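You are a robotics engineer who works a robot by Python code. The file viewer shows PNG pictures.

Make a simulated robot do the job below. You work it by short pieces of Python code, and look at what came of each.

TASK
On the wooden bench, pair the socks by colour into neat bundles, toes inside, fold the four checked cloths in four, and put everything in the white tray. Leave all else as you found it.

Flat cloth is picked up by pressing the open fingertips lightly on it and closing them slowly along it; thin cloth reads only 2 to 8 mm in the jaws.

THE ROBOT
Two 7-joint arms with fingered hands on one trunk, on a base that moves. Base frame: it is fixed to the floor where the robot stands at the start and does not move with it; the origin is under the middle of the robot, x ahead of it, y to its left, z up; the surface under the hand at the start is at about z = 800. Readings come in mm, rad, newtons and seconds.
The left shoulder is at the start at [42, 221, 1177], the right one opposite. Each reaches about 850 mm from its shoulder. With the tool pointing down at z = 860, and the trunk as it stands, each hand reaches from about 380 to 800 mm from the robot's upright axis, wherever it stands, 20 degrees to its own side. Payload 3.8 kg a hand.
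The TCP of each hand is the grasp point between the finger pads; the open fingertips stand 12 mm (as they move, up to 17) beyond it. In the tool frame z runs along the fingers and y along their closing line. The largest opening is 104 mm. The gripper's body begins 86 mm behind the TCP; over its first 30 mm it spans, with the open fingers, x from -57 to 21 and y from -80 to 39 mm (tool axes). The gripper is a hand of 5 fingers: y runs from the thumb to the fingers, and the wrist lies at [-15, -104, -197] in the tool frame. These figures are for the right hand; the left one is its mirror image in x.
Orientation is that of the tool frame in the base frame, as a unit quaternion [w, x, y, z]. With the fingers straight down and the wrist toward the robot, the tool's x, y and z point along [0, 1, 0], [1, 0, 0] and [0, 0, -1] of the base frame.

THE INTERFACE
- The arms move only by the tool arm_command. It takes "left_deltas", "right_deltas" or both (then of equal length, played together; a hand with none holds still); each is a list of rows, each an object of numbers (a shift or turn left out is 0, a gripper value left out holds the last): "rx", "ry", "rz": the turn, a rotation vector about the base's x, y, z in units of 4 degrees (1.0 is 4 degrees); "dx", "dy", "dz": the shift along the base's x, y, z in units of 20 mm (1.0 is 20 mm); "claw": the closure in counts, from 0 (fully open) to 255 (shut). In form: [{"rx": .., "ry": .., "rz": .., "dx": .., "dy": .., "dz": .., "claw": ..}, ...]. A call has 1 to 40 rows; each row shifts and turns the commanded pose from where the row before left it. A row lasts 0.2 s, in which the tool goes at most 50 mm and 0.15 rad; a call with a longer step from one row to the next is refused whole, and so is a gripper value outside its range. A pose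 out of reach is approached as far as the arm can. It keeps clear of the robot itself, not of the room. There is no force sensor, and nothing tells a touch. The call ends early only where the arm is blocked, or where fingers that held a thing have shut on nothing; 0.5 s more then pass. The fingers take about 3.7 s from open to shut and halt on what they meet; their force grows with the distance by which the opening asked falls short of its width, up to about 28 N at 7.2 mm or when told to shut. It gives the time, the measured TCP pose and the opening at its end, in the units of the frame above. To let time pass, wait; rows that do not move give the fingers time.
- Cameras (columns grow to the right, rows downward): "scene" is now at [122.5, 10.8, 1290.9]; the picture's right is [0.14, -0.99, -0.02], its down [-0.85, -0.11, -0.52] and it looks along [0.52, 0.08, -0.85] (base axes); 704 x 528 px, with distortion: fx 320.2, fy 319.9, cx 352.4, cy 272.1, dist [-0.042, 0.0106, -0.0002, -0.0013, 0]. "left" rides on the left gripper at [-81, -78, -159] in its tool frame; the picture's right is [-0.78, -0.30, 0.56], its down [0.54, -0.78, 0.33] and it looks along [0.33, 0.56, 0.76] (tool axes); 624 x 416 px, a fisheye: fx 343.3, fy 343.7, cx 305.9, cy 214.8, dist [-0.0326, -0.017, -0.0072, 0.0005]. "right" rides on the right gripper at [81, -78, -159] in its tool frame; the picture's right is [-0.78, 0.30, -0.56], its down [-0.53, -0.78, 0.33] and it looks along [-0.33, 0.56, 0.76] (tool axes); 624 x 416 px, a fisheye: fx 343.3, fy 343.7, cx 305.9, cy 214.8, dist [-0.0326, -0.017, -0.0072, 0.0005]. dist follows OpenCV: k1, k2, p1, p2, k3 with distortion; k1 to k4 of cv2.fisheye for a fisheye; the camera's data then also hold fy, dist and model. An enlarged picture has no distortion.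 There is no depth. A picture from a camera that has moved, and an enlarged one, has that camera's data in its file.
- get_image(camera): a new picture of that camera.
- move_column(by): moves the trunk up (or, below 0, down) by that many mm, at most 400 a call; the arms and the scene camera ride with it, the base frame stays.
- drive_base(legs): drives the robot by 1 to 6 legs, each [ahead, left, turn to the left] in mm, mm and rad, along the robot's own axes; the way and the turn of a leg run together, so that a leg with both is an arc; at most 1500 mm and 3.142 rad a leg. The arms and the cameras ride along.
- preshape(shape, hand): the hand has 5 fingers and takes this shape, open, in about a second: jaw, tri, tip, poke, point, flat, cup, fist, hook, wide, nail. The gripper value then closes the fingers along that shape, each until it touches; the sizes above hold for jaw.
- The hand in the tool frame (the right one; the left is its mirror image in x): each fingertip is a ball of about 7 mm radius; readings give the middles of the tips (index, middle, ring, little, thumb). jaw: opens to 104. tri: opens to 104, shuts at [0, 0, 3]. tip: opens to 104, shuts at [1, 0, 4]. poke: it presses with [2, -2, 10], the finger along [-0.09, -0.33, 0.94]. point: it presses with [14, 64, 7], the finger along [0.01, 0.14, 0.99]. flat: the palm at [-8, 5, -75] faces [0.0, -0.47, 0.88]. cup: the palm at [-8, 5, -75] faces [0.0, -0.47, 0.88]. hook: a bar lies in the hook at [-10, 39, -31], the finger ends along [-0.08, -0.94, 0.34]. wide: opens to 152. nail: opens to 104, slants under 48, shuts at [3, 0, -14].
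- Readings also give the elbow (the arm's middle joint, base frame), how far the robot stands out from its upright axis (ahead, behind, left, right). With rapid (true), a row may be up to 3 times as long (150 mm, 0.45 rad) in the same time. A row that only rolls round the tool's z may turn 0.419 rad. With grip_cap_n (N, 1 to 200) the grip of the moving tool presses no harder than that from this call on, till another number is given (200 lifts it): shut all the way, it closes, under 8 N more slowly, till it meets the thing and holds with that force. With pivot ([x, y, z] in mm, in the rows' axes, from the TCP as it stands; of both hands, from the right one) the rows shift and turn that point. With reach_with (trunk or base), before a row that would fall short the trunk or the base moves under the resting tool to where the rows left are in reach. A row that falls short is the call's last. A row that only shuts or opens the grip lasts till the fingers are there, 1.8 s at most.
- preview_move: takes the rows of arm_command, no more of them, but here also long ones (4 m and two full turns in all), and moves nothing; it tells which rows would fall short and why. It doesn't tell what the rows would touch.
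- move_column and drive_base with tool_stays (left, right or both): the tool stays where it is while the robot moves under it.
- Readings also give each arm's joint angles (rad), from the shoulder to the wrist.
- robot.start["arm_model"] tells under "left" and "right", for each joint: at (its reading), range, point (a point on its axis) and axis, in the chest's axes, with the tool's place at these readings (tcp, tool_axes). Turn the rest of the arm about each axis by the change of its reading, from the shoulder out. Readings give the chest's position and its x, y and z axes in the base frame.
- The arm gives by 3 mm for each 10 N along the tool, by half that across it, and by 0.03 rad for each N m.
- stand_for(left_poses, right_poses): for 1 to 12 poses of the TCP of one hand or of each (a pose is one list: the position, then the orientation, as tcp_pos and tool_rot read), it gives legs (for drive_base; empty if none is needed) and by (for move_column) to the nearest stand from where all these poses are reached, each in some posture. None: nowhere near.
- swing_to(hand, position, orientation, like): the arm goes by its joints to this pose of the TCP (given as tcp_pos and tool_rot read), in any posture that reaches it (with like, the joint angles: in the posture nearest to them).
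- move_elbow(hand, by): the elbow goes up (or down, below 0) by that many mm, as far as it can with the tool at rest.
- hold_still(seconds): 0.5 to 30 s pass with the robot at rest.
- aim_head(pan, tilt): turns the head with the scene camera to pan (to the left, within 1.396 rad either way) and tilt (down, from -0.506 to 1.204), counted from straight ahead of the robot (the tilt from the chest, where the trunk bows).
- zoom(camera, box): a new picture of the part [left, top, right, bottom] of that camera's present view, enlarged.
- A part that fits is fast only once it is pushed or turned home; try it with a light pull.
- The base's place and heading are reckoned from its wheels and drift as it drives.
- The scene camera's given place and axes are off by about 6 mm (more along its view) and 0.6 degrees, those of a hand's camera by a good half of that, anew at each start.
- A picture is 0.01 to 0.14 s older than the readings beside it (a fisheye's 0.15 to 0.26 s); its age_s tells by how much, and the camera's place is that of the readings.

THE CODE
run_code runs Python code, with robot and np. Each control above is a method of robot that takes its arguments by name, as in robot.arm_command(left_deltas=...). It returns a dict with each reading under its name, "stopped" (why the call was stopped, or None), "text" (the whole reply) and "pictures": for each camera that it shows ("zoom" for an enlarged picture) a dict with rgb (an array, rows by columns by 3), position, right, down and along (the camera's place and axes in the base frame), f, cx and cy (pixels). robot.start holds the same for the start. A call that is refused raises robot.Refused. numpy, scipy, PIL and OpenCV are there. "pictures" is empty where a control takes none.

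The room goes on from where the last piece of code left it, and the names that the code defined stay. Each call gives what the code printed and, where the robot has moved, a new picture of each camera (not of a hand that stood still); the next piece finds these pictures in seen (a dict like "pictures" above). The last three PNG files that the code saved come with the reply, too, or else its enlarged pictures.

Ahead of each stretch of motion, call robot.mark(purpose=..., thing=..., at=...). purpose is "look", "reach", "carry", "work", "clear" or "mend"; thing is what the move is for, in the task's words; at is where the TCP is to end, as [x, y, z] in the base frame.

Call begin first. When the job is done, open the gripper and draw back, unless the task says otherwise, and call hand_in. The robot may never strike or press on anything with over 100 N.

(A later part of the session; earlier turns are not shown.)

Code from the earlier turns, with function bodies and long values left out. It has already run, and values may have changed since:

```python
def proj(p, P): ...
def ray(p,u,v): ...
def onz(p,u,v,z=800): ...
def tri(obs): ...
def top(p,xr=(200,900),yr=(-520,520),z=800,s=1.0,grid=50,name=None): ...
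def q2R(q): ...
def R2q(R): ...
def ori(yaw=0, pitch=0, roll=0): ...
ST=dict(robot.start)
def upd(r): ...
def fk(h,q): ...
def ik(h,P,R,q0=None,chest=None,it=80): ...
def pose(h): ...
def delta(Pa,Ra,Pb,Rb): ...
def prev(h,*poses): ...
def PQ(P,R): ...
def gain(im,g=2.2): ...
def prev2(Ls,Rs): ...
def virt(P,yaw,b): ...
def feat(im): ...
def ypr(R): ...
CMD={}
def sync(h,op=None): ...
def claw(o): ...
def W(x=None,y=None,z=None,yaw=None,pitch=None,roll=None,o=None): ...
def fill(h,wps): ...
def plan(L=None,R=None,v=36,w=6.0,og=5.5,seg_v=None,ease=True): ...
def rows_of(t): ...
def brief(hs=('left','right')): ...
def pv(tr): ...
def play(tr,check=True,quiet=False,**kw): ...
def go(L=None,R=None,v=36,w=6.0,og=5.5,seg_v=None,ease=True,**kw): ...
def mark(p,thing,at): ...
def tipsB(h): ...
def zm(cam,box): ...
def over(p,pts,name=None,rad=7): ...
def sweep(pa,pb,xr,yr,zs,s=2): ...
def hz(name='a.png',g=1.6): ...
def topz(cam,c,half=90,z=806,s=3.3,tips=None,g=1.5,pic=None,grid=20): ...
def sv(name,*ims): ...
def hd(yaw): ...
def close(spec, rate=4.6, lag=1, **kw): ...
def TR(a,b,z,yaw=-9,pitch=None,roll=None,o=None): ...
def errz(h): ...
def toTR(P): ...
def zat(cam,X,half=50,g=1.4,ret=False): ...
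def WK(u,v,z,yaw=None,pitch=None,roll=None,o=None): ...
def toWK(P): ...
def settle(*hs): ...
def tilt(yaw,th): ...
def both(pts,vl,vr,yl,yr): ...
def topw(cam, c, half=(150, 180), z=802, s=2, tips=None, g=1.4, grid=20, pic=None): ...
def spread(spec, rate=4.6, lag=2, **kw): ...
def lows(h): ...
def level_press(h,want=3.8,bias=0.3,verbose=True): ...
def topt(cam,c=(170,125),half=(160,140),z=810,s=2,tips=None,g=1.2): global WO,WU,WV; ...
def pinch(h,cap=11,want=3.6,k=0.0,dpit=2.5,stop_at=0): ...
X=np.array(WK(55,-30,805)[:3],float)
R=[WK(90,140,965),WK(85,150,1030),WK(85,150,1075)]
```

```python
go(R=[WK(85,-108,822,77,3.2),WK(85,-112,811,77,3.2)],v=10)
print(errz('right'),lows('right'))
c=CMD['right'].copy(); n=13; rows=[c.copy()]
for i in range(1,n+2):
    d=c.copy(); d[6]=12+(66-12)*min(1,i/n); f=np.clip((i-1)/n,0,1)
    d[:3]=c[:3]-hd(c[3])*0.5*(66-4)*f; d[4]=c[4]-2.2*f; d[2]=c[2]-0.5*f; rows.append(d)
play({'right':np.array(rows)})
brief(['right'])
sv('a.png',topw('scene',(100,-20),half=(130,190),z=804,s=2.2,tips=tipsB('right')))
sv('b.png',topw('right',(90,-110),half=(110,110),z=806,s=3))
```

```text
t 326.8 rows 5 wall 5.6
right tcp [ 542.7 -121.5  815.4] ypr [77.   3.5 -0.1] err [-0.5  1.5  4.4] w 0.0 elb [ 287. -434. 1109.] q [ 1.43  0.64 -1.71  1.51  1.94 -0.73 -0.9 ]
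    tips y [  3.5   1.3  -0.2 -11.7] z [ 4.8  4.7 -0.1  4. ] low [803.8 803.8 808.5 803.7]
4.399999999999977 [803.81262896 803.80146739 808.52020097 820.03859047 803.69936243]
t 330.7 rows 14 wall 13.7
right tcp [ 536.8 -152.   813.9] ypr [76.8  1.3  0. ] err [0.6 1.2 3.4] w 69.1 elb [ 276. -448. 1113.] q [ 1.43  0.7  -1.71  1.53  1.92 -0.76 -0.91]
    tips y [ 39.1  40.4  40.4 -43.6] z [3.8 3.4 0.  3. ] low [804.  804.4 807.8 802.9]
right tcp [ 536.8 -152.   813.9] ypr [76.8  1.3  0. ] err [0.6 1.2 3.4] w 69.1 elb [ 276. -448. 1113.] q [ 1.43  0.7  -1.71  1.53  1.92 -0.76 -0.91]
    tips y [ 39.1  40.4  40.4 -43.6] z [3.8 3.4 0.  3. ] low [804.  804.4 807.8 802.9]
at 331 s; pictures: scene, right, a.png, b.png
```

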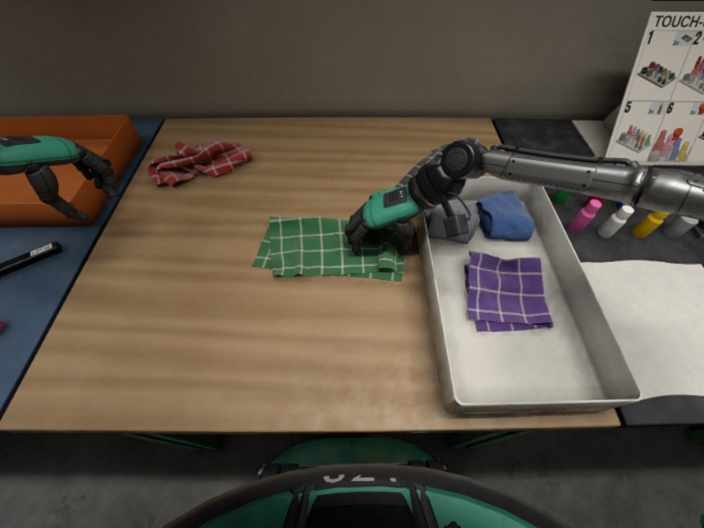

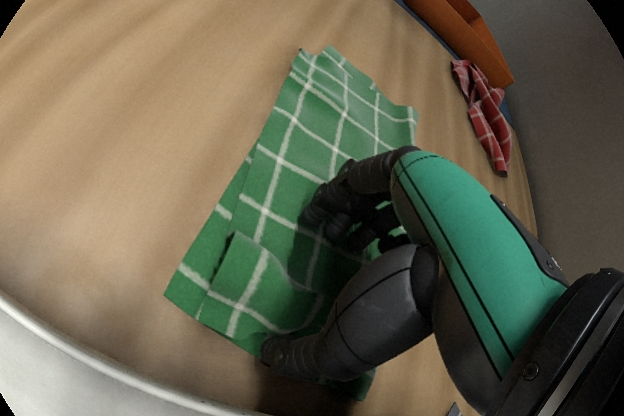

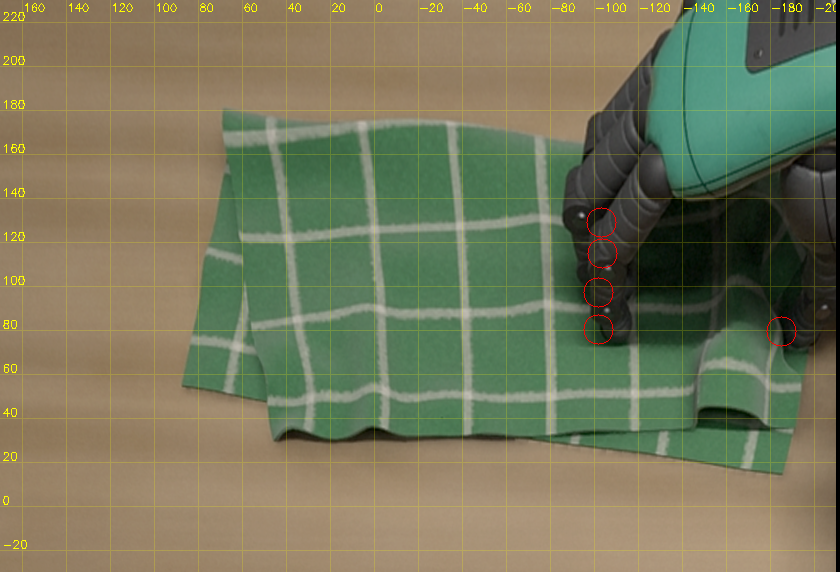

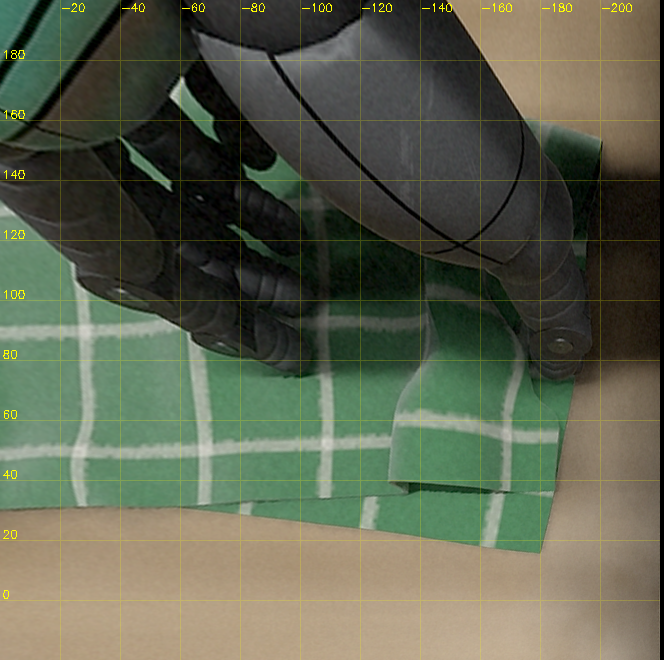

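```python
def at_tip(h,i,X,yaw,pitch,roll=0,o=None,ft=None):
    ft=np.array(ST[h+'_fingertips'])[i] if ft is None else np.array(ft)
    P=np.array(X[:3],float)-ori(yaw,pitch,roll)@ft
    return W(P[0],P[1],P[2],yaw,pitch,roll,o)
c=CMD['right']; ftR=np.array(ST['right_fingertips'])[4]
TRt=c[:3]+ori(c[3],c[4],c[5])@ftR
print(TRt,toWK(TRt))
mark('mend','green cloth',WK(62,22,835))
L=[at_tip('left',4,WK(50,130,880),-35,8),at_tip('left',4,WK(37,36,830),-35,12)]
R=[at_tip('right',4,TRt+[0,0,1.0],77,8)]
go(L=L,R=R,v=30)
brief()
print([toWK(t).round(0) for t in tipsB('left')])
sv('a.png',topw('left',(50,40),half=(70,80),z=803,s=4,tips=tipsB('left')),topw('scene',(50,40),half=(70,80),z=803,s=4,tips=tipsB('left')))
sv('b.png',topw('right',(90,-110),half=(110,110),z=806,s=3))
```

```text
[ 526.68077301 -195.67640377  806.73953199] [  79.1 -186.3]
STOPPED stopped in row 4 (right hand): the held thing left the tool; the commanded pose is now the measured one
t 331.9 rows 12 wall 3.8
left tcp [599.  230.9 922.4] ypr [-34.8   3.7  -0. ] err [0. 0. 0.] w 44.3 elb [ 224.  465. 1159.] q [ 1.2   1.48 -1.25  1.92  1.5  -0.72 -0.04]
    tips y [ 28.3  28.8  30.4 -30.3] z [3.1 3.9 2.  3.1] low [914.2 913.4 915.4 910.3]
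right tcp [ 537.4 -152.5  816.3] ypr [77.   4.5  0. ] err [0. 0. 0.] w 67.8 elb [ 269. -453. 1106.] q [ 1.39  0.73 -1.67  1.54  1.97 -0.76 -0.98]
    tips y [ 39.1  40.4  40.4 -45. ] z [3.8 3.4 0.  2.9] low [808.6 809.1 812.4 802.9]
left tcp [599.  230.9 922.4] ypr [-34.8   3.7  -0. ] err [0. 0. 0.] w 44.3 elb [ 224.  465. 1159.] q [ 1.2   1.48 -1.25  1.92  1.5  -0.72 -0.04]
    tips y [ 28.3  28.8  30.4 -30.3] z [3.1 3.9 2.  3.1] low [914.2 913.4 915.4 910.3]
right tcp [ 537.4 -152.5  816.3] ypr [77.   4.5  0. ] err [0. 0. 0.] w 67.8 elb [ 269. -453. 1106.] q [ 1.39  0.73 -1.67  1.54  1.97 -0.76 -0.98]
    tips y [ 39.1  40.4  40.4 -45. ] z [3.8 3.4 0.  2.9] low [808.6 809.1 812.4 802.9]
[array([112., 228.]), array([121., 243.]), array([130., 258.]), array([138., 271.]), array([ 63., 260.])]
at 332 s; pictures: scene, right, left, a.png, b.png
```

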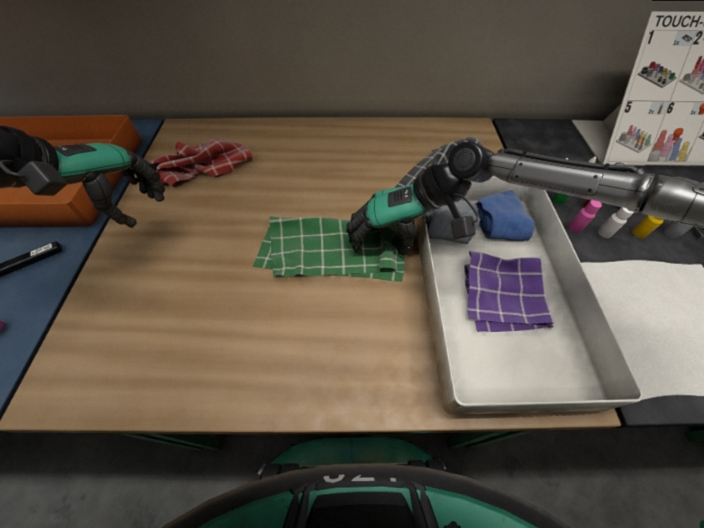

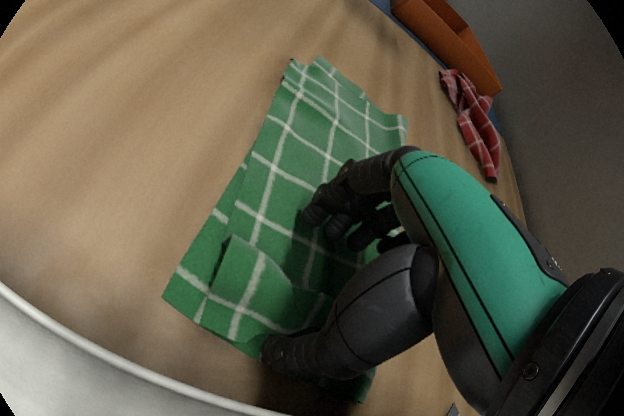

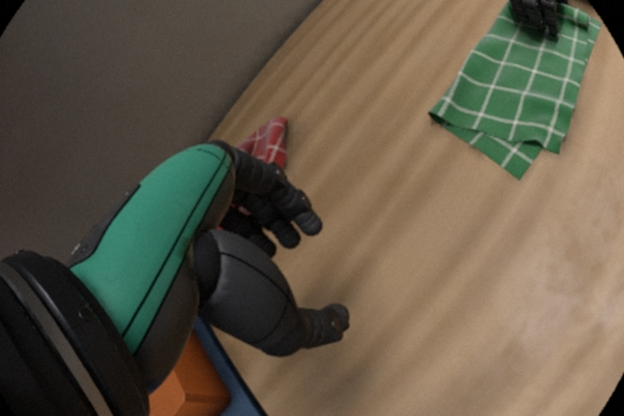

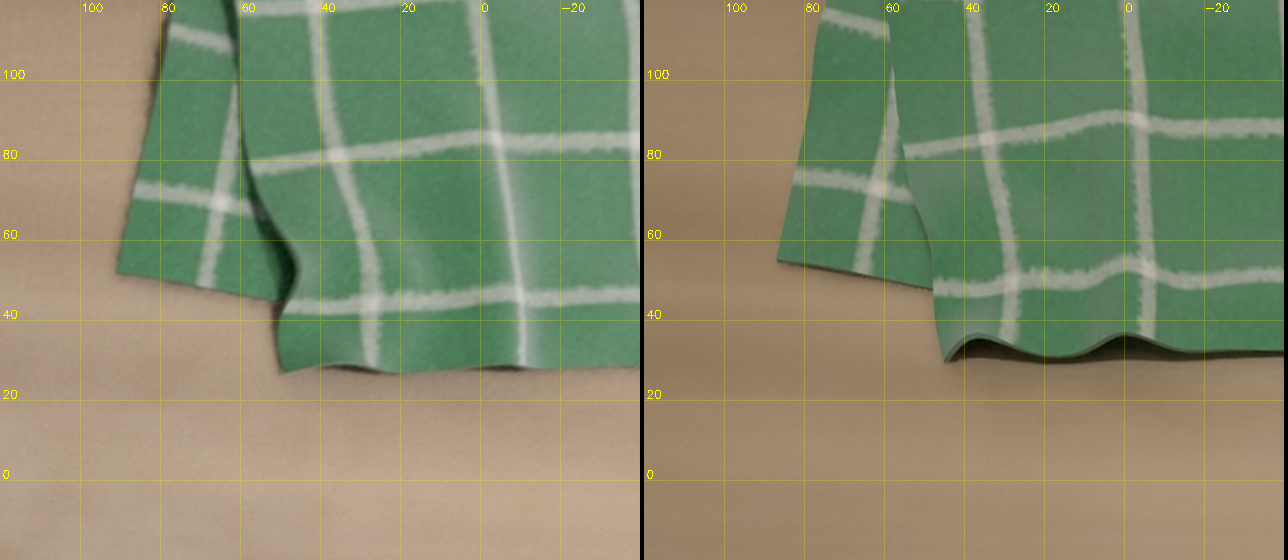

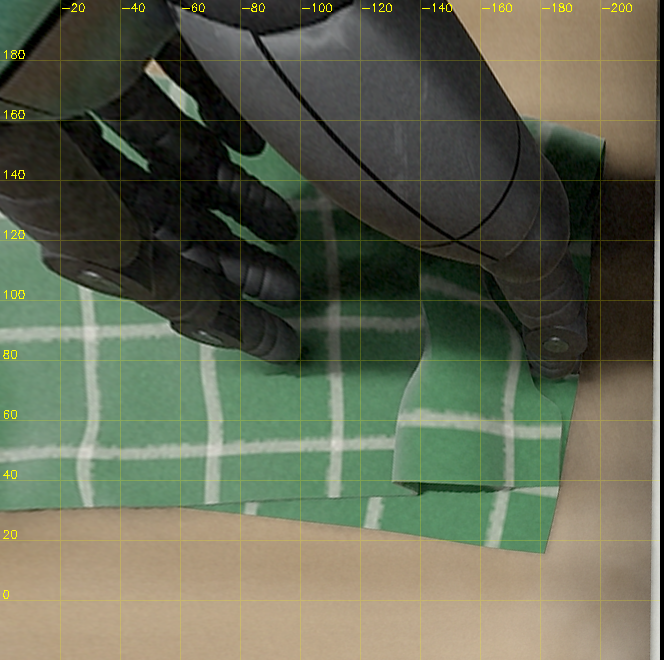

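```python
print(CMD)
CMD['right'][6]=66; CMD['left'][6]=44
TRt=tipsB('right')[4]
L=[at_tip('left',4,WK(45,120,875),-35,9),at_tip('left',4,WK(35,38,828),-35,12)]
R=[at_tip('right',4,TRt+[0,0,20],77,7),at_tip('right',4,WK(50,-176,830),77,8),at_tip('right',4,WK(50,-176,807),77,8)]
tr=plan(L,R,26,6,5.5,None,True); print({h:len(t) for h,t in tr.items()})
print(np.round(tr['right'][:,:3]))
```

```text
{'left': array([ 5.99000000e+02,  2.30900000e+02,  9.22400000e+02, -3.48187473e+01,
        3.74120052e+00, -1.57257928e-02,  4.40000000e+01]), 'right': array([ 5.37400000e+02, -1.52500000e+02,  8.16300000e+02,  7.70137674e+01,
        4.49259161e+00,  4.99832199e-02,  6.60000000e+01])}
{'left': 13, 'right': 13}
[[ 537. -152.  816.]
 [ 537. -153.  819.]
 [ 537. -153.  824.]
 [ 537. -153.  829.]
 [ 537. -153.  833.]
 [ 537. -153.  836.]
 [ 537. -153.  838.]
 [ 537. -152.  838.]
 [ 529. -149.  839.]
 [ 519. -143.  839.]
 [ 511. -139.  839.]
 [ 510. -138.  832.]
 [ 510. -138.  816.]]
at 332 s; pictures: none, as the robot has not moved
```

```python
L=[at_tip('left',4,WK(45,120,875),-35,9),at_tip('left',4,WK(35,38,826),-35,12)]
R=[at_tip('right',4,TRt+[0,0,24],77,7),at_tip('right',4,WK(50,-176,834),77,8),at_tip('right',4,WK(50,-176,824),77,8)]
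go(L=L,R=R,v=26)
brief()
print([toWK(t).round(0) for t in tipsB('left')],toWK(tipsB('right')[4]))
sv('a.png',topw('left',(50,40),half=(70,80),z=803,s=4,tips=tipsB('left')),topw('scene',(50,40),half=(70,80),z=803,s=4,tips=tipsB('left')))
sv('b.png',topw('right',(80,-130),half=(90,90),z=806,s=3.5,tips=tipsB('right')))
```

```text
t 334.6 rows 11 wall 4.3
left tcp [538.3  15.3 835.1] ypr [-34.9  12.1   0.1] err [-0.3 -0.4 -0.2] w 44.3 elb [ 295.  405. 1067.] q [ 0.94  1.05 -1.32  2.14  0.39 -0.79  0.93]
    tips y [ 28.3  28.8  30.4 -30.3] z [3.1 3.9 2.  3.1] low [831.  830.3 832.5 818.7]
right tcp [ 508.8 -138.9  833.1] ypr [77.   8.1  0.1] err [-0.7 -0.5 -0. ] w 67.2 elb [ 250. -471. 1107.] q [ 1.37  0.81 -1.64  1.69  1.94 -0.7  -0.92]
    tips y [ 39.7  40.4  40.4 -41.7] z [3.6 3.4 0.  3.1] low [828.1 828.4 831.7 817.2]
left tcp [538.3  15.3 835.1] ypr [-34.9  12.1   0.1] err [-0.3 -0.4 -0.2] w 44.3 elb [ 295.  405. 1067.] q [ 0.94  1.05 -1.32  2.14  0.39 -0.79  0.93]
    tips y [ 28.3  28.8  30.4 -30.3] z [3.1 3.9 2.  3.1] low [831.  830.3 832.5 818.7]
right tcp [ 508.8 -138.9  833.1] ypr [77.   8.1  0.1] err [-0.7 -0.5 -0. ] w 67.2 elb [ 250. -471. 1107.] q [ 1.37  0.81 -1.64  1.69  1.94 -0.7  -0.92]
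    tips y [ 39.7  40.4  40.4 -41.7] z [3.6 3.4 0.  3.1] low [828.1 828.4 831.7 817.2]
[array([83.,  6.]), array([92., 21.]), array([100.,  36.]), array([106.,  50.]), array([35., 38.])] [  48.4 -173.2]
at 335 s; pictures: scene, right, left, a.png, b.png
```

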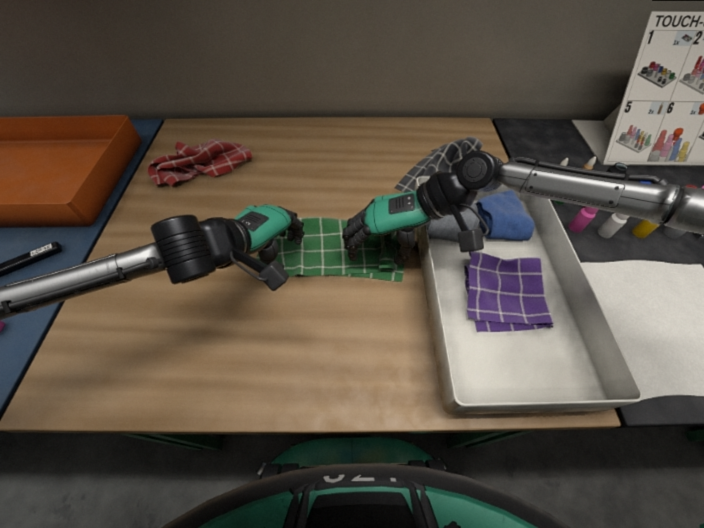

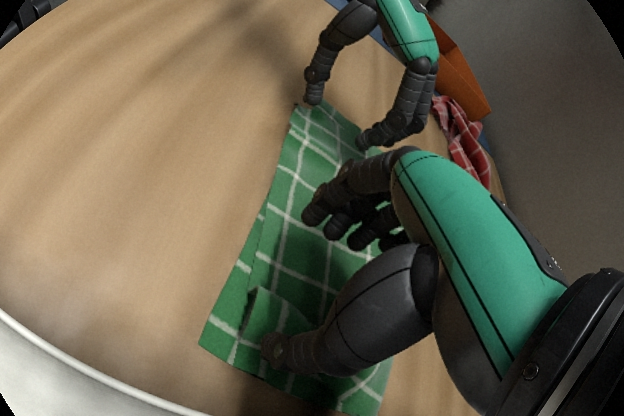

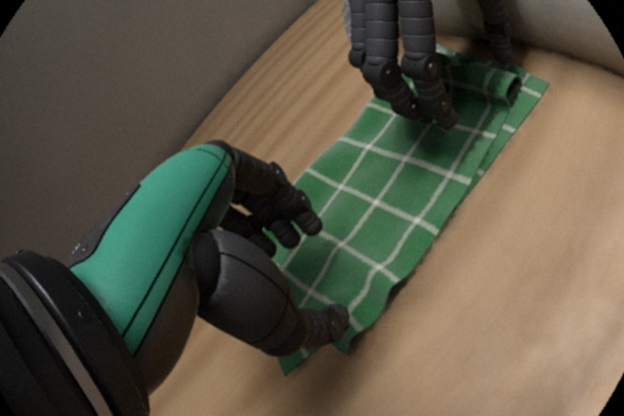

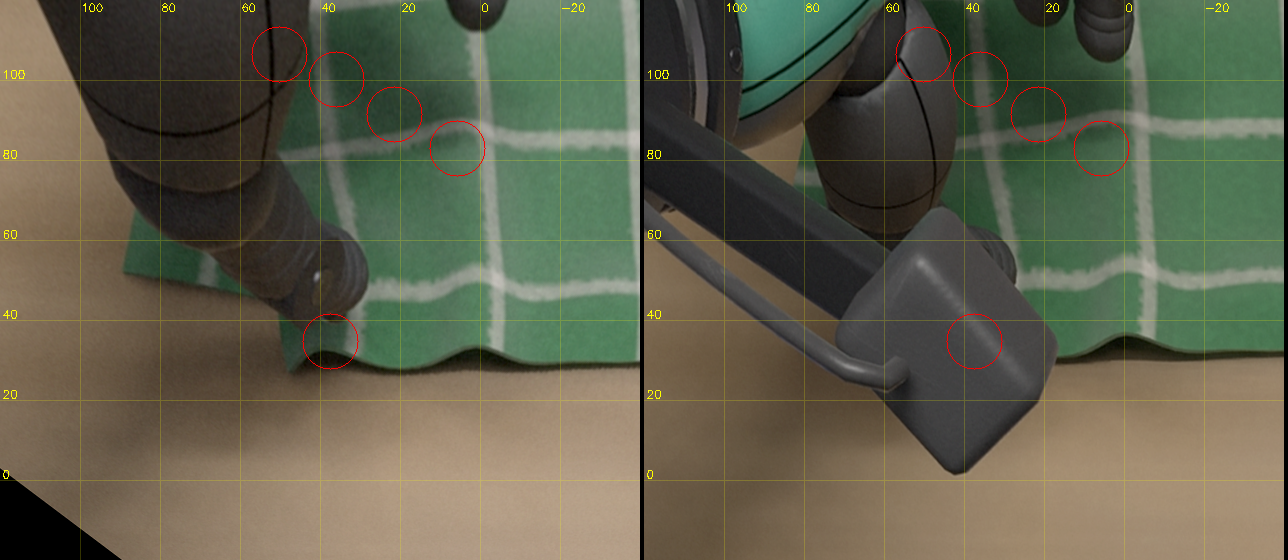

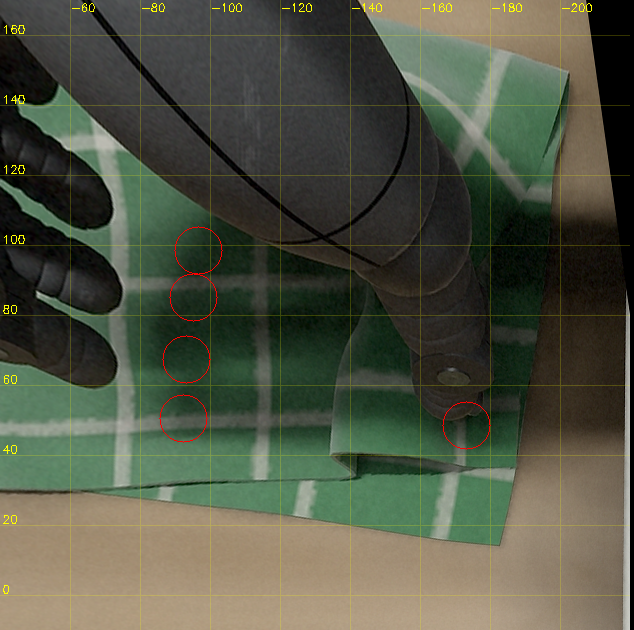

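```python
ftL=np.array(ST['left_fingertips'])[4]; ftR=np.array(ST['right_fingertips'])[4]
go(L=[at_tip('left',4,WK(35,36,812),-35,12),at_tip('left',4,WK(35,36,804.5),-35,12)],R=[at_tip('right',4,WK(48,-179,816),77,8),at_tip('right',4,WK(48,-179,807.5),77,8)],v=7)
print(errz('left'),errz('right'),lows('left'),lows('right'))
go(L=[at_tip('left',4,WK(40,68,804.5),-35,12,ft=ftL)],v=7)
brief()
sv('a.png',topw('left',(60,30),half=(80,100),z=803,s=3.5,tips=tipsB('left')))
sv('b.png',topw('right',(80,-110),half=(90,110),z=806,s=3.2,tips=tipsB('right')))
```

```text
t 336.0 rows 5 wall 4.1
left tcp [537.4  13.2 816.7] ypr [-34.9  12.2  -0. ] err [-1.  -0.6  2.9] w 44.3 elb [ 295.  400. 1057.] q [ 0.91  1.02 -1.33  2.1   0.34 -0.77  0.95]
    tips y [ 28.3  28.8  30.4 -29. ] z [3.1 3.9 2.  3.7] low [812.6 812.  814.2 800. ]
right tcp [ 507.1 -144.4  820.1] ypr [76.9  7.7 -0. ] err [-0.4  0.1  3.7] w 67.0 elb [ 249. -470. 1105.] q [ 1.37  0.81 -1.67  1.67  1.96 -0.69 -0.96]
    tips y [ 39.7  40.4  40.4 -42.1] z [3.6 3.4 0.  2. ] low [814.9 815.2 818.6 805.4]
2.8680182059471235 3.7266506768663703 [812.63372054 811.95626688 814.15003712 828.08199071 799.97173091] [814.87545112 815.17770235 818.55711633 832.13044967 805.44812301]
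t 337.5 rows 6 wall 5.3
left tcp [547.   42.6 816.9] ypr [-34.9  12.1  -0.1] err [-0.9 -2.1  3.1] w 45.4 elb [ 283.  415. 1072.] q [ 0.91  1.1  -1.32  2.09  0.4  -0.68  0.9 ]
    tips y [ 28.3  28.8  30.4 -30.8] z [3.1 3.9 2.  3. ] low [812.8 812.1 814.3 800.5]
left tcp [547.   42.6 816.9] ypr [-34.9  12.1  -0.1] err [-0.9 -2.1  3.1] w 45.4 elb [ 283.  415. 1072.] q [ 0.91  1.1  -1.32  2.09  0.4  -0.68  0.9 ]
    tips y [ 28.3  28.8  30.4 -30.8] z [3.1 3.9 2.  3. ] low [812.8 812.1 814.3 800.5]
right tcp [ 506.9 -144.8  819.8] ypr [76.9  7.7 -0. ] err [-0.6 -0.3  3.4] w 65.1 elb [ 250. -470. 1105.] q [ 1.37  0.81 -1.67  1.67  1.96 -0.69 -0.96]
    tips y [ 39.7  40.4  40.4 -41. ] z [3.6 3.4 0.  3.5] low [814.6 814.9 818.3 803.8]
at 338 s; pictures: scene, right, left, a.png, b.png
```

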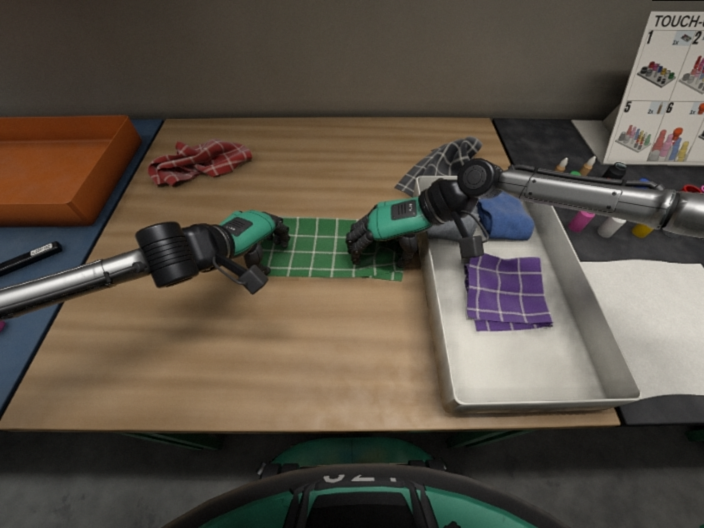

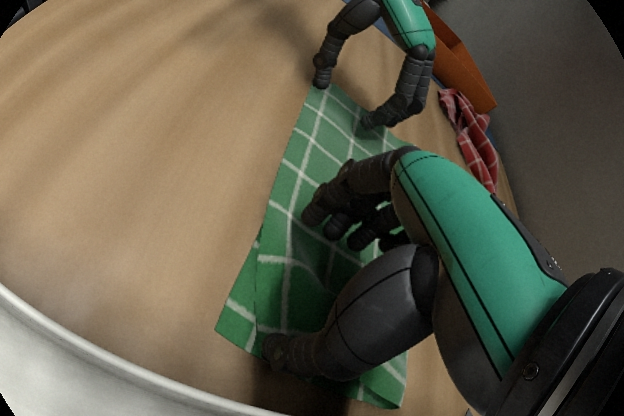

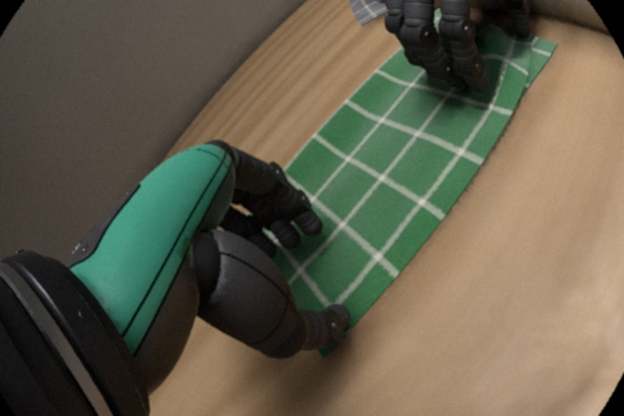

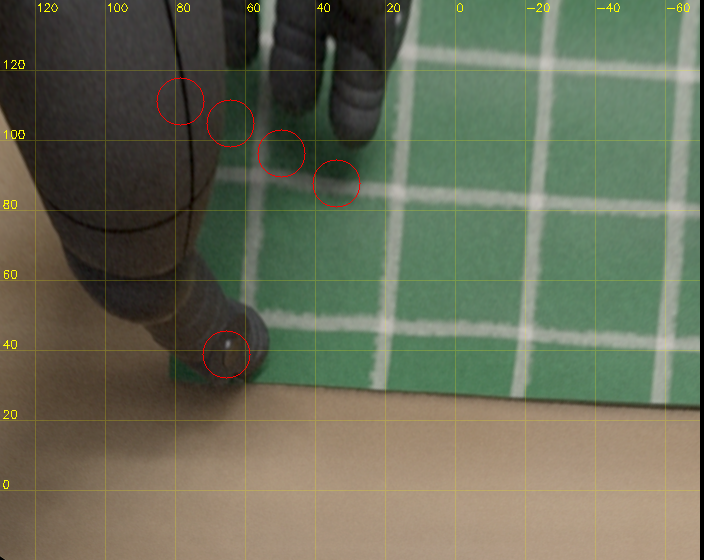

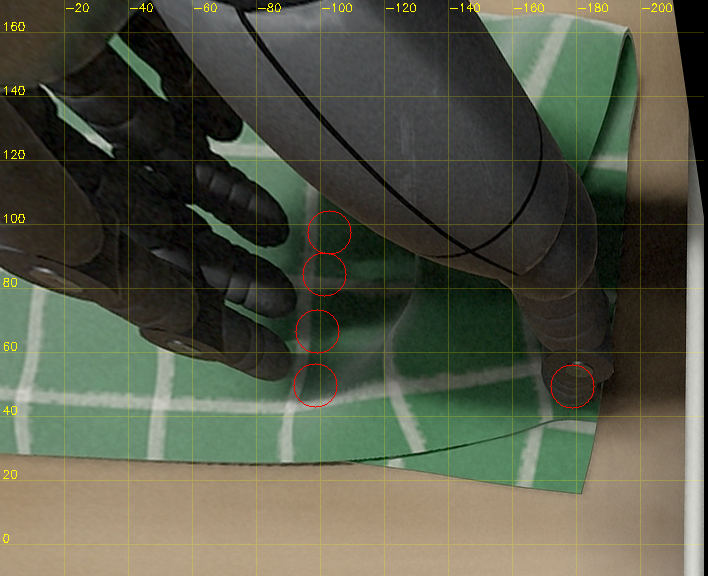

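```python
sv('a.png',topz('scene',(860,200),150,803,3.0))
sv('b.png',zat('scene',np.array([860,200,810.]),48,1.7),zat('right',np.array([860,200,810.]),60,2.0))
```

```text
at 338 s; pictures: a.png, b.png
```

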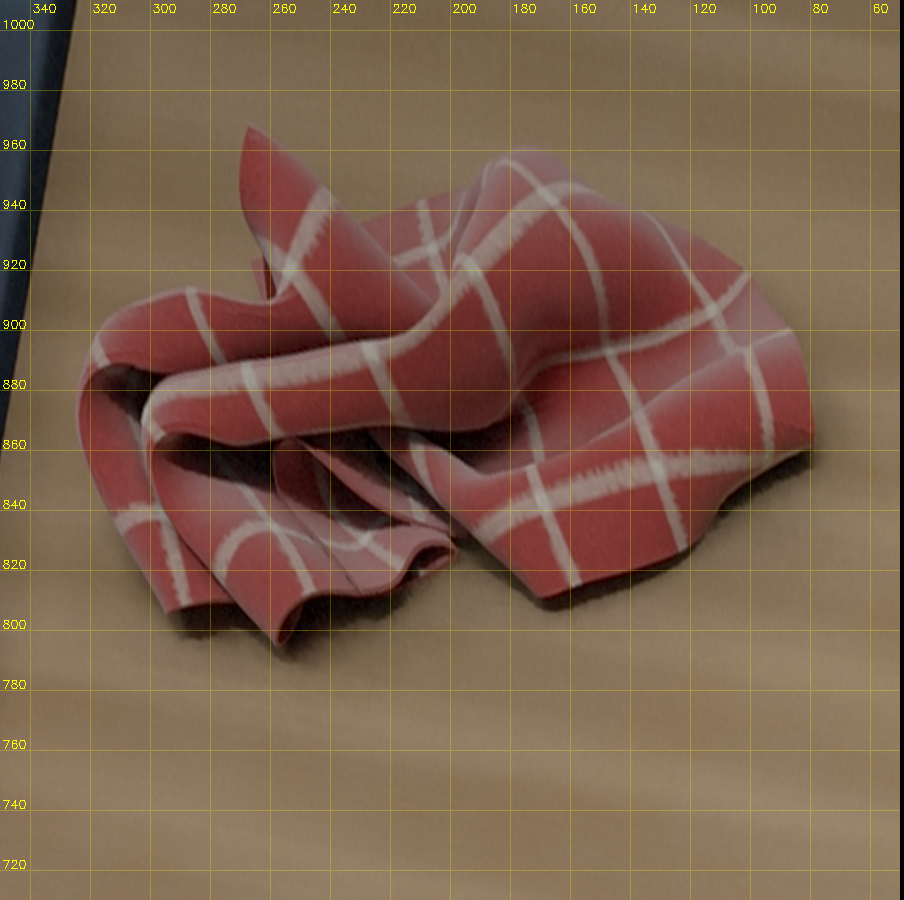

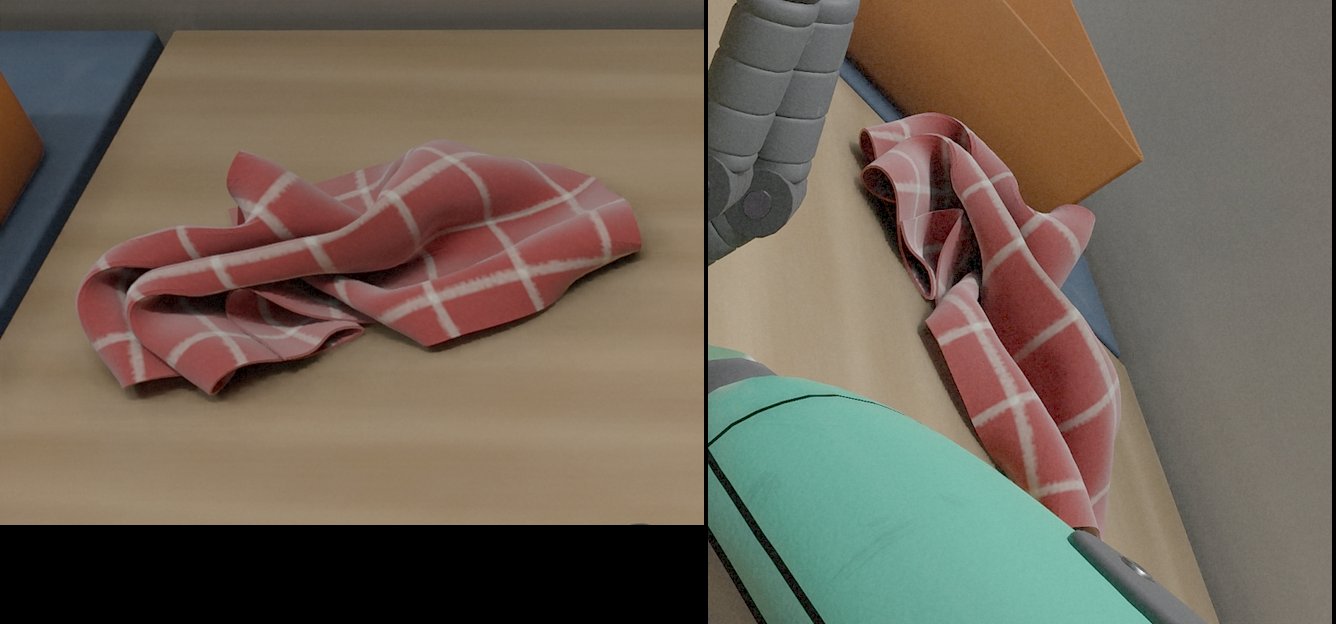

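```python
mark('reach','green cloth',WK(88,-49,835))
cl=CMD['left']; cr=CMD['right']
go(L=[W(z=cl[2]+28)],R=[W(z=cr[2]+28)],v=14)
go(L=[W(640,130,900,-25,6),W(770,175,885,-10,4)],R=[WK(70,-100,858,77,4,0,64),WK(88,-49,845,77,0.8,0,64)],v=30)
brief()
sv('a.png',topw('scene',(100,-50),half=(110,170),z=804,s=2.5,tips=tipsB('right')))
sv('b.png',topw('right',(90,-40),half=(110,160),z=806,s=2.6,tips=tipsB('right')))
```

```text
t 338.6 rows 3 wall 2.0
left tcp [548.3  44.9 841.6] ypr [-34.9  12.1   0.2] err [ 0.4  0.2 -0.2] w 45.4 elb [ 282.  421. 1082.] q [ 0.95  1.13 -1.3   2.14  0.47 -0.72  0.87]
    tips y [ 28.3  28.8  30.4 -30.8] z [3.1 3.9 2.  3. ] low [837.5 836.9 839.1 825.2]
right tcp [ 506.7 -144.6  844.3] ypr [77.   8.   0.1] err [-0.8 -0.1 -0.1] w 65.6 elb [ 246. -476. 1114.] q [ 1.4   0.84 -1.65  1.72  1.96 -0.72 -0.92]
    tips y [ 39.7  40.4  40.4 -41. ] z [3.6 3.4 0.  3.5] low [839.2 839.5 842.8 828.2]
t 341.3 rows 11 wall 2.3
left tcp [769.7 174.7 885.4] ypr [-10.1   4.1   0.2] err [-0.3 -0.3  0.4] w 45.4 elb [ 361.  354. 1102.] q [ 1.29  0.83 -1.26  1.27  1.   -0.85  0.5 ]
    tips y [ 28.3  28.8  30.4 -30.8] z [3.1 3.9 2.  3. ] low [877.3 876.6 878.6 873.2]
right tcp [554.4 -61.4 845. ] ypr [77.   1.1 -0.2] err [-0.7 -0.3  0. ] w 64.0 elb [ 318. -395. 1122.] q [ 1.49  0.48 -1.7   1.46  1.83 -0.77 -0.68]
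    tips y [ 39.1  38.7  38.6 -40.2] z [4.4 4.  0.1 3.5] low [834.3 834.8 838.7 833.8]
left tcp [769.7 174.7 885.4] ypr [-10.1   4.1   0.2] err [-0.3 -0.3  0.4] w 45.4 elb [ 361.  354. 1102.] q [ 1.29  0.83 -1.26  1.27  1.   -0.85  0.5 ]
    tips y [ 28.3  28.8  30.4 -30.8] z [3.1 3.9 2.  3. ] low [877.3 876.6 878.6 873.2]
right tcp [554.4 -61.4 845. ] ypr [77.   1.1 -0.2] err [-0.7 -0.3  0. ] w 64.0 elb [ 318. -395. 1122.] q [ 1.49  0.48 -1.7   1.46  1.83 -0.77 -0.68]
    tips y [ 39.1  38.7  38.6 -40.2] z [4.4 4.  0.1 3.5] low [834.3 834.8 838.7 833.8]
at 341 s; pictures: scene, right, left, a.png, b.png
```

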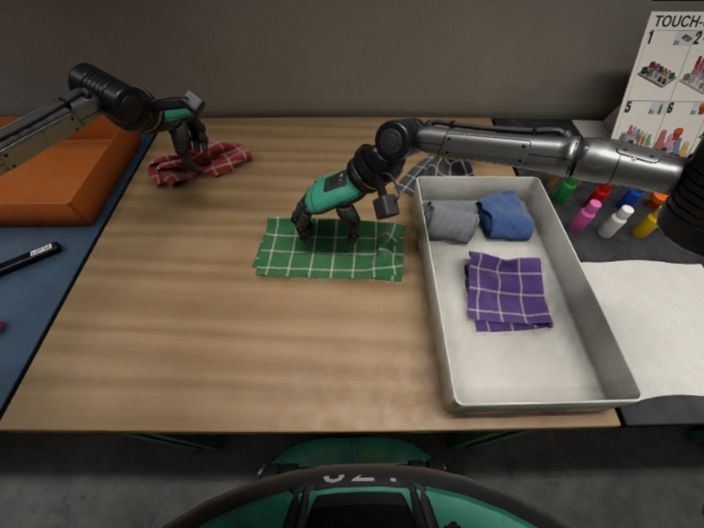

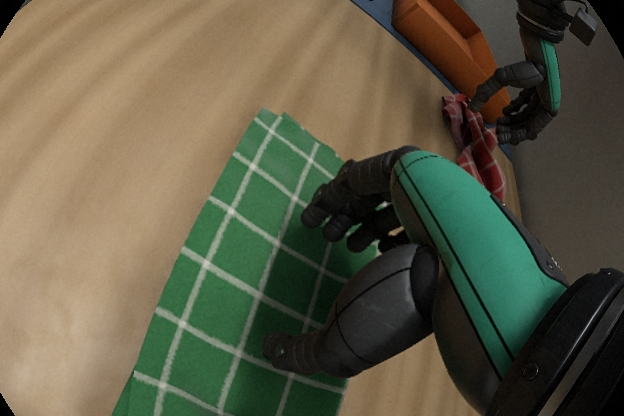

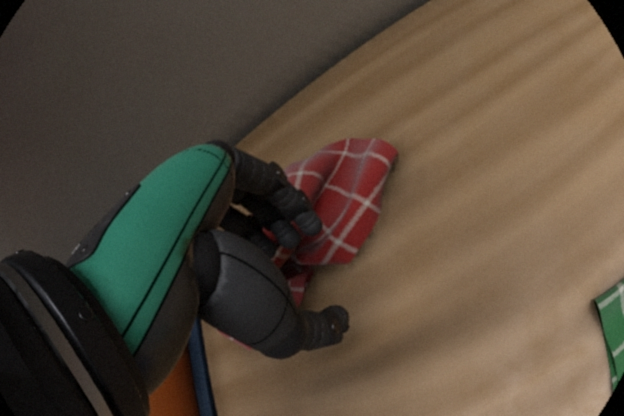

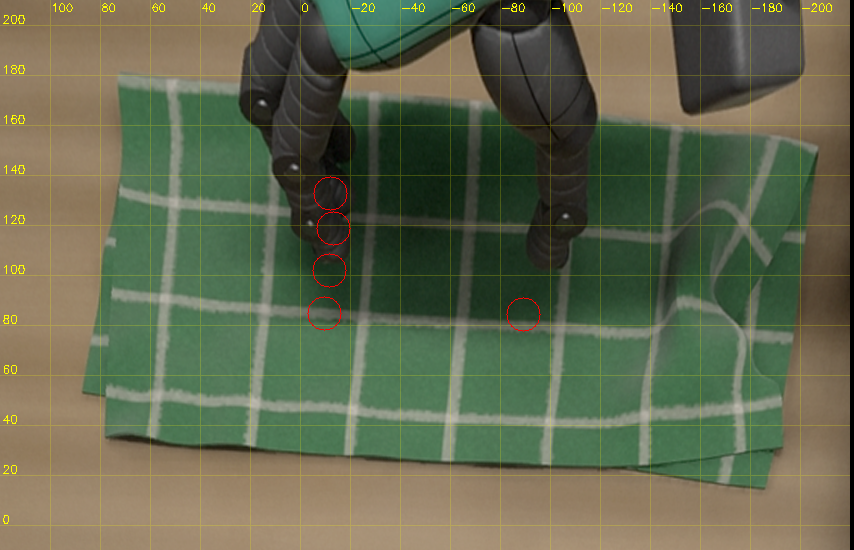

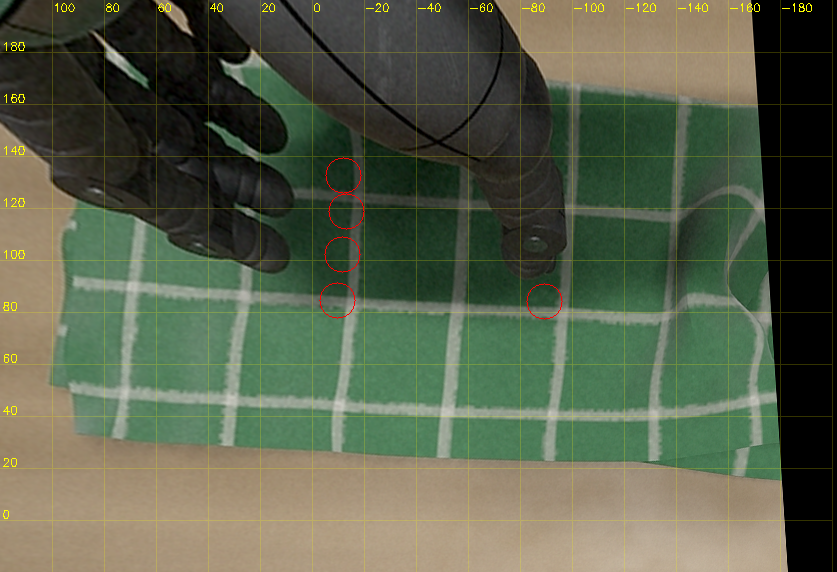

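```python
X=np.array(WK(100,-170,810)[:3],float)
sv('a.png',zat('scene',X,30,1.7),zat('right',X,60,2.0))
```

```text
at 341 s; pictures: a.png
```

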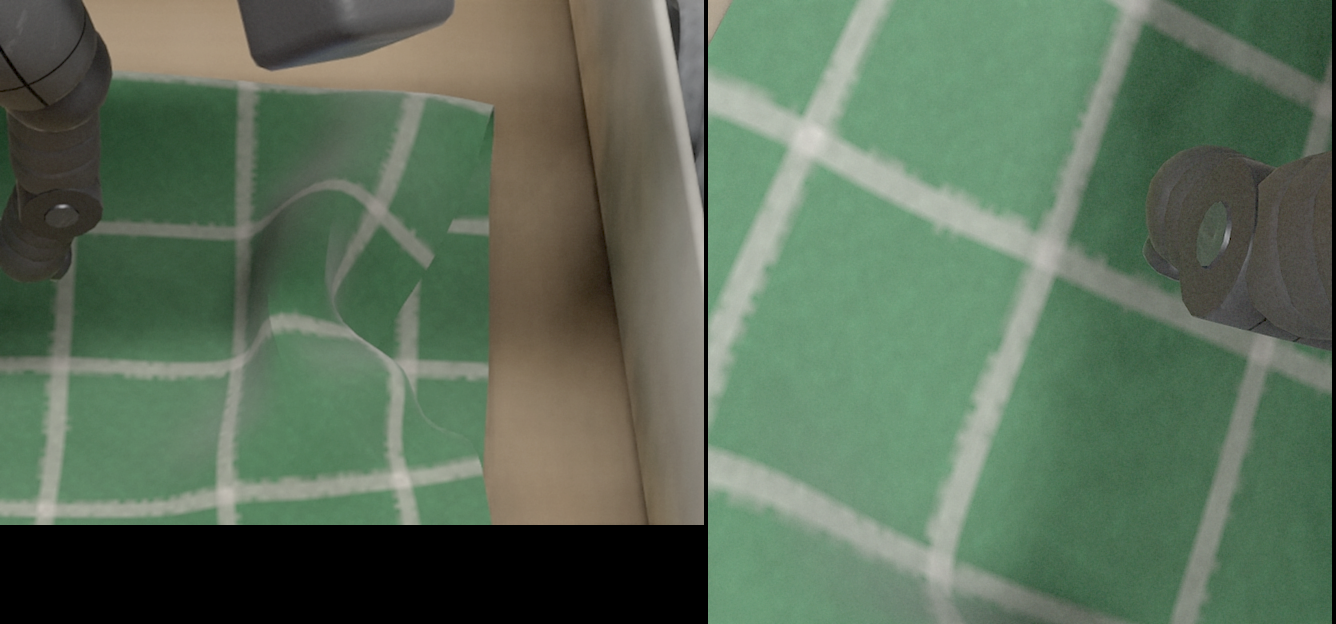

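```python
go(R=[WK(89,-52,820,76.5,0.8,0,64),WK(89,-52,809.5)],v=10)
print(errz('right'),lows('right'))
mark('work','green cloth',WK(89,-52,812))
pinch('right',cap=13,want=4.2,k=0)
sv('a.png',topw('scene',(100,-50),half=(110,170),z=804,s=2.5,tips=tipsB('right')))
sv('b.png',zat('right',tipsB('right')[4],110,1.7),zat('scene',tipsB('right')[4],45,1.6))
```

```text
t 342.8 rows 5 wall 3.2
right tcp [556.  -63.3 813.4] ypr [76.4  0.7 -0.3] err [0.3 0.9 3.9] w 64.0 elb [ 318. -388. 1109.] q [ 1.45  0.45 -1.74  1.41  1.83 -0.72 -0.72]
    tips y [ 39.1  38.7  38.6 -40.6] z [4.4 4.  0.1 3.8] low [802.5 802.9 806.9 802.1]
3.8999999999999773 [802.466734   802.94113206 806.91446034 820.40759246 802.08690844]
level: dp -0.06 dz -0.3
t 346.2 rows 15 wall 14.4
right tcp [556.3 -63.5 812.3] ypr [76.6  3.5 -0.2] err [0.6 0.7 3.8] w 14.3 elb [ 313. -394. 1101.] q [ 1.41  0.48 -1.7   1.41  1.86 -0.7  -0.78]
    tips y [12.7 14.5 10.6 -2.1] z [ 2.7  2.7  0.7 -0.1] low [803.4 803.5 805.3 805.3]
at 346 s; pictures: scene, right, a.png, b.png
```

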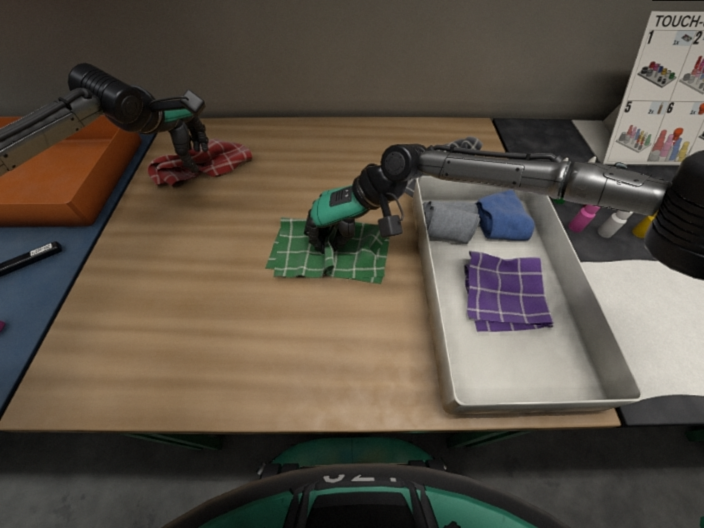

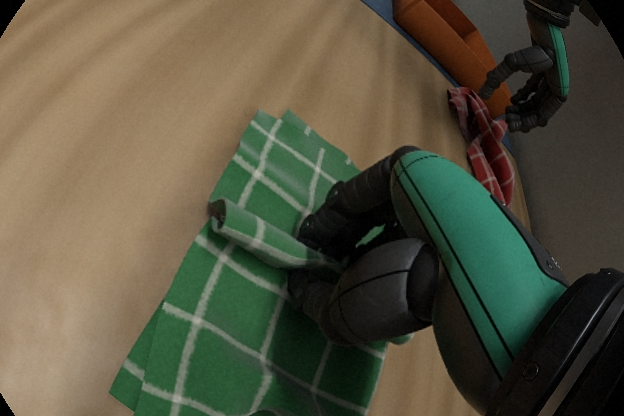

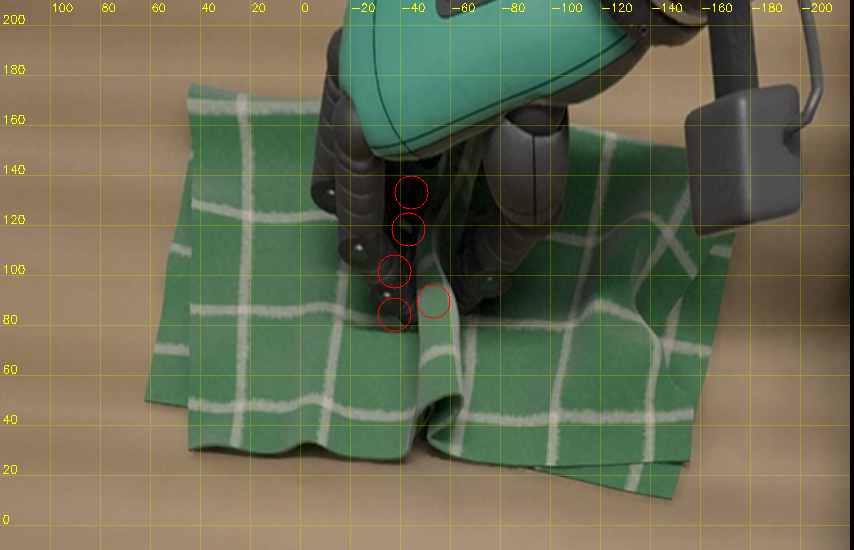

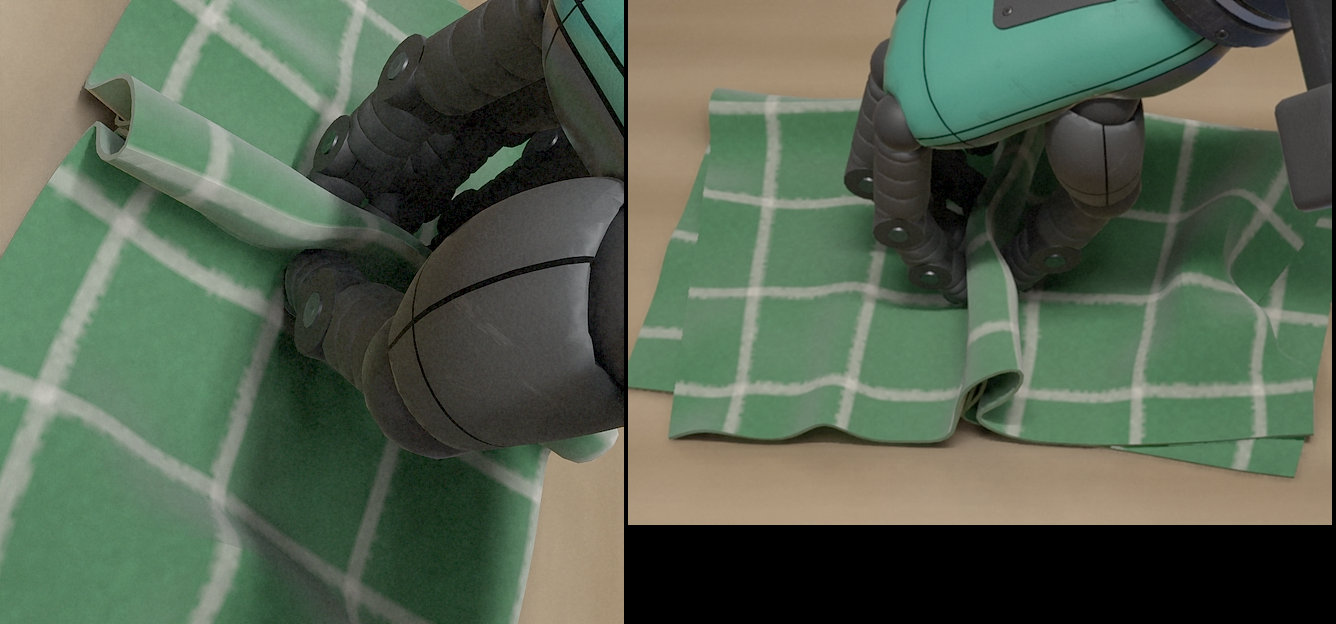

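```python
mark('carry','green cloth',TR(95,190,1000))
go(R=[WK(89,-52,835),WK(89,-52,900),WK(80,-70,975,79,2)],v=16)
brief(['right'])
T=tipsB('right')[4]
ps=zat('scene',T-[0,0,50],70,ret=True); pr=zat('right',T-[0,0,50],130,ret=True)
sv('a.png',gain(ps['rgb'],1.6),gain(pr['rgb'],1.7))
sv('b.png',zat('left',T-[0,0,60],80,2.0))
```

```text
t 349.2 rows 12 wall 11.5
right tcp [544.6 -80.9 975.6] ypr [79.2  2.1 -0.1] err [ 0.4 -0.2  0.6] w 9.7 elb [ 304. -425. 1180.] q [ 1.7   0.6  -1.61  1.61  1.96 -0.96 -0.64]
    tips y [12.  11.6  8.4 -2.1] z [ 4.5  3.  -0.1 -0.1] low [964.5 966.1 969.1 968.6]
right tcp [544.6 -80.9 975.6] ypr [79.2  2.1 -0.1] err [ 0.4 -0.2  0.6] w 9.7 elb [ 304. -425. 1180.] q [ 1.7   0.6  -1.61  1.61  1.96 -0.96 -0.64]
    tips y [12.  11.6  8.4 -2.1] z [ 4.5  3.  -0.1 -0.1] low [964.5 966.1 969.1 968.6]
at 350 s; pictures: scene, right, a.png, b.png
```

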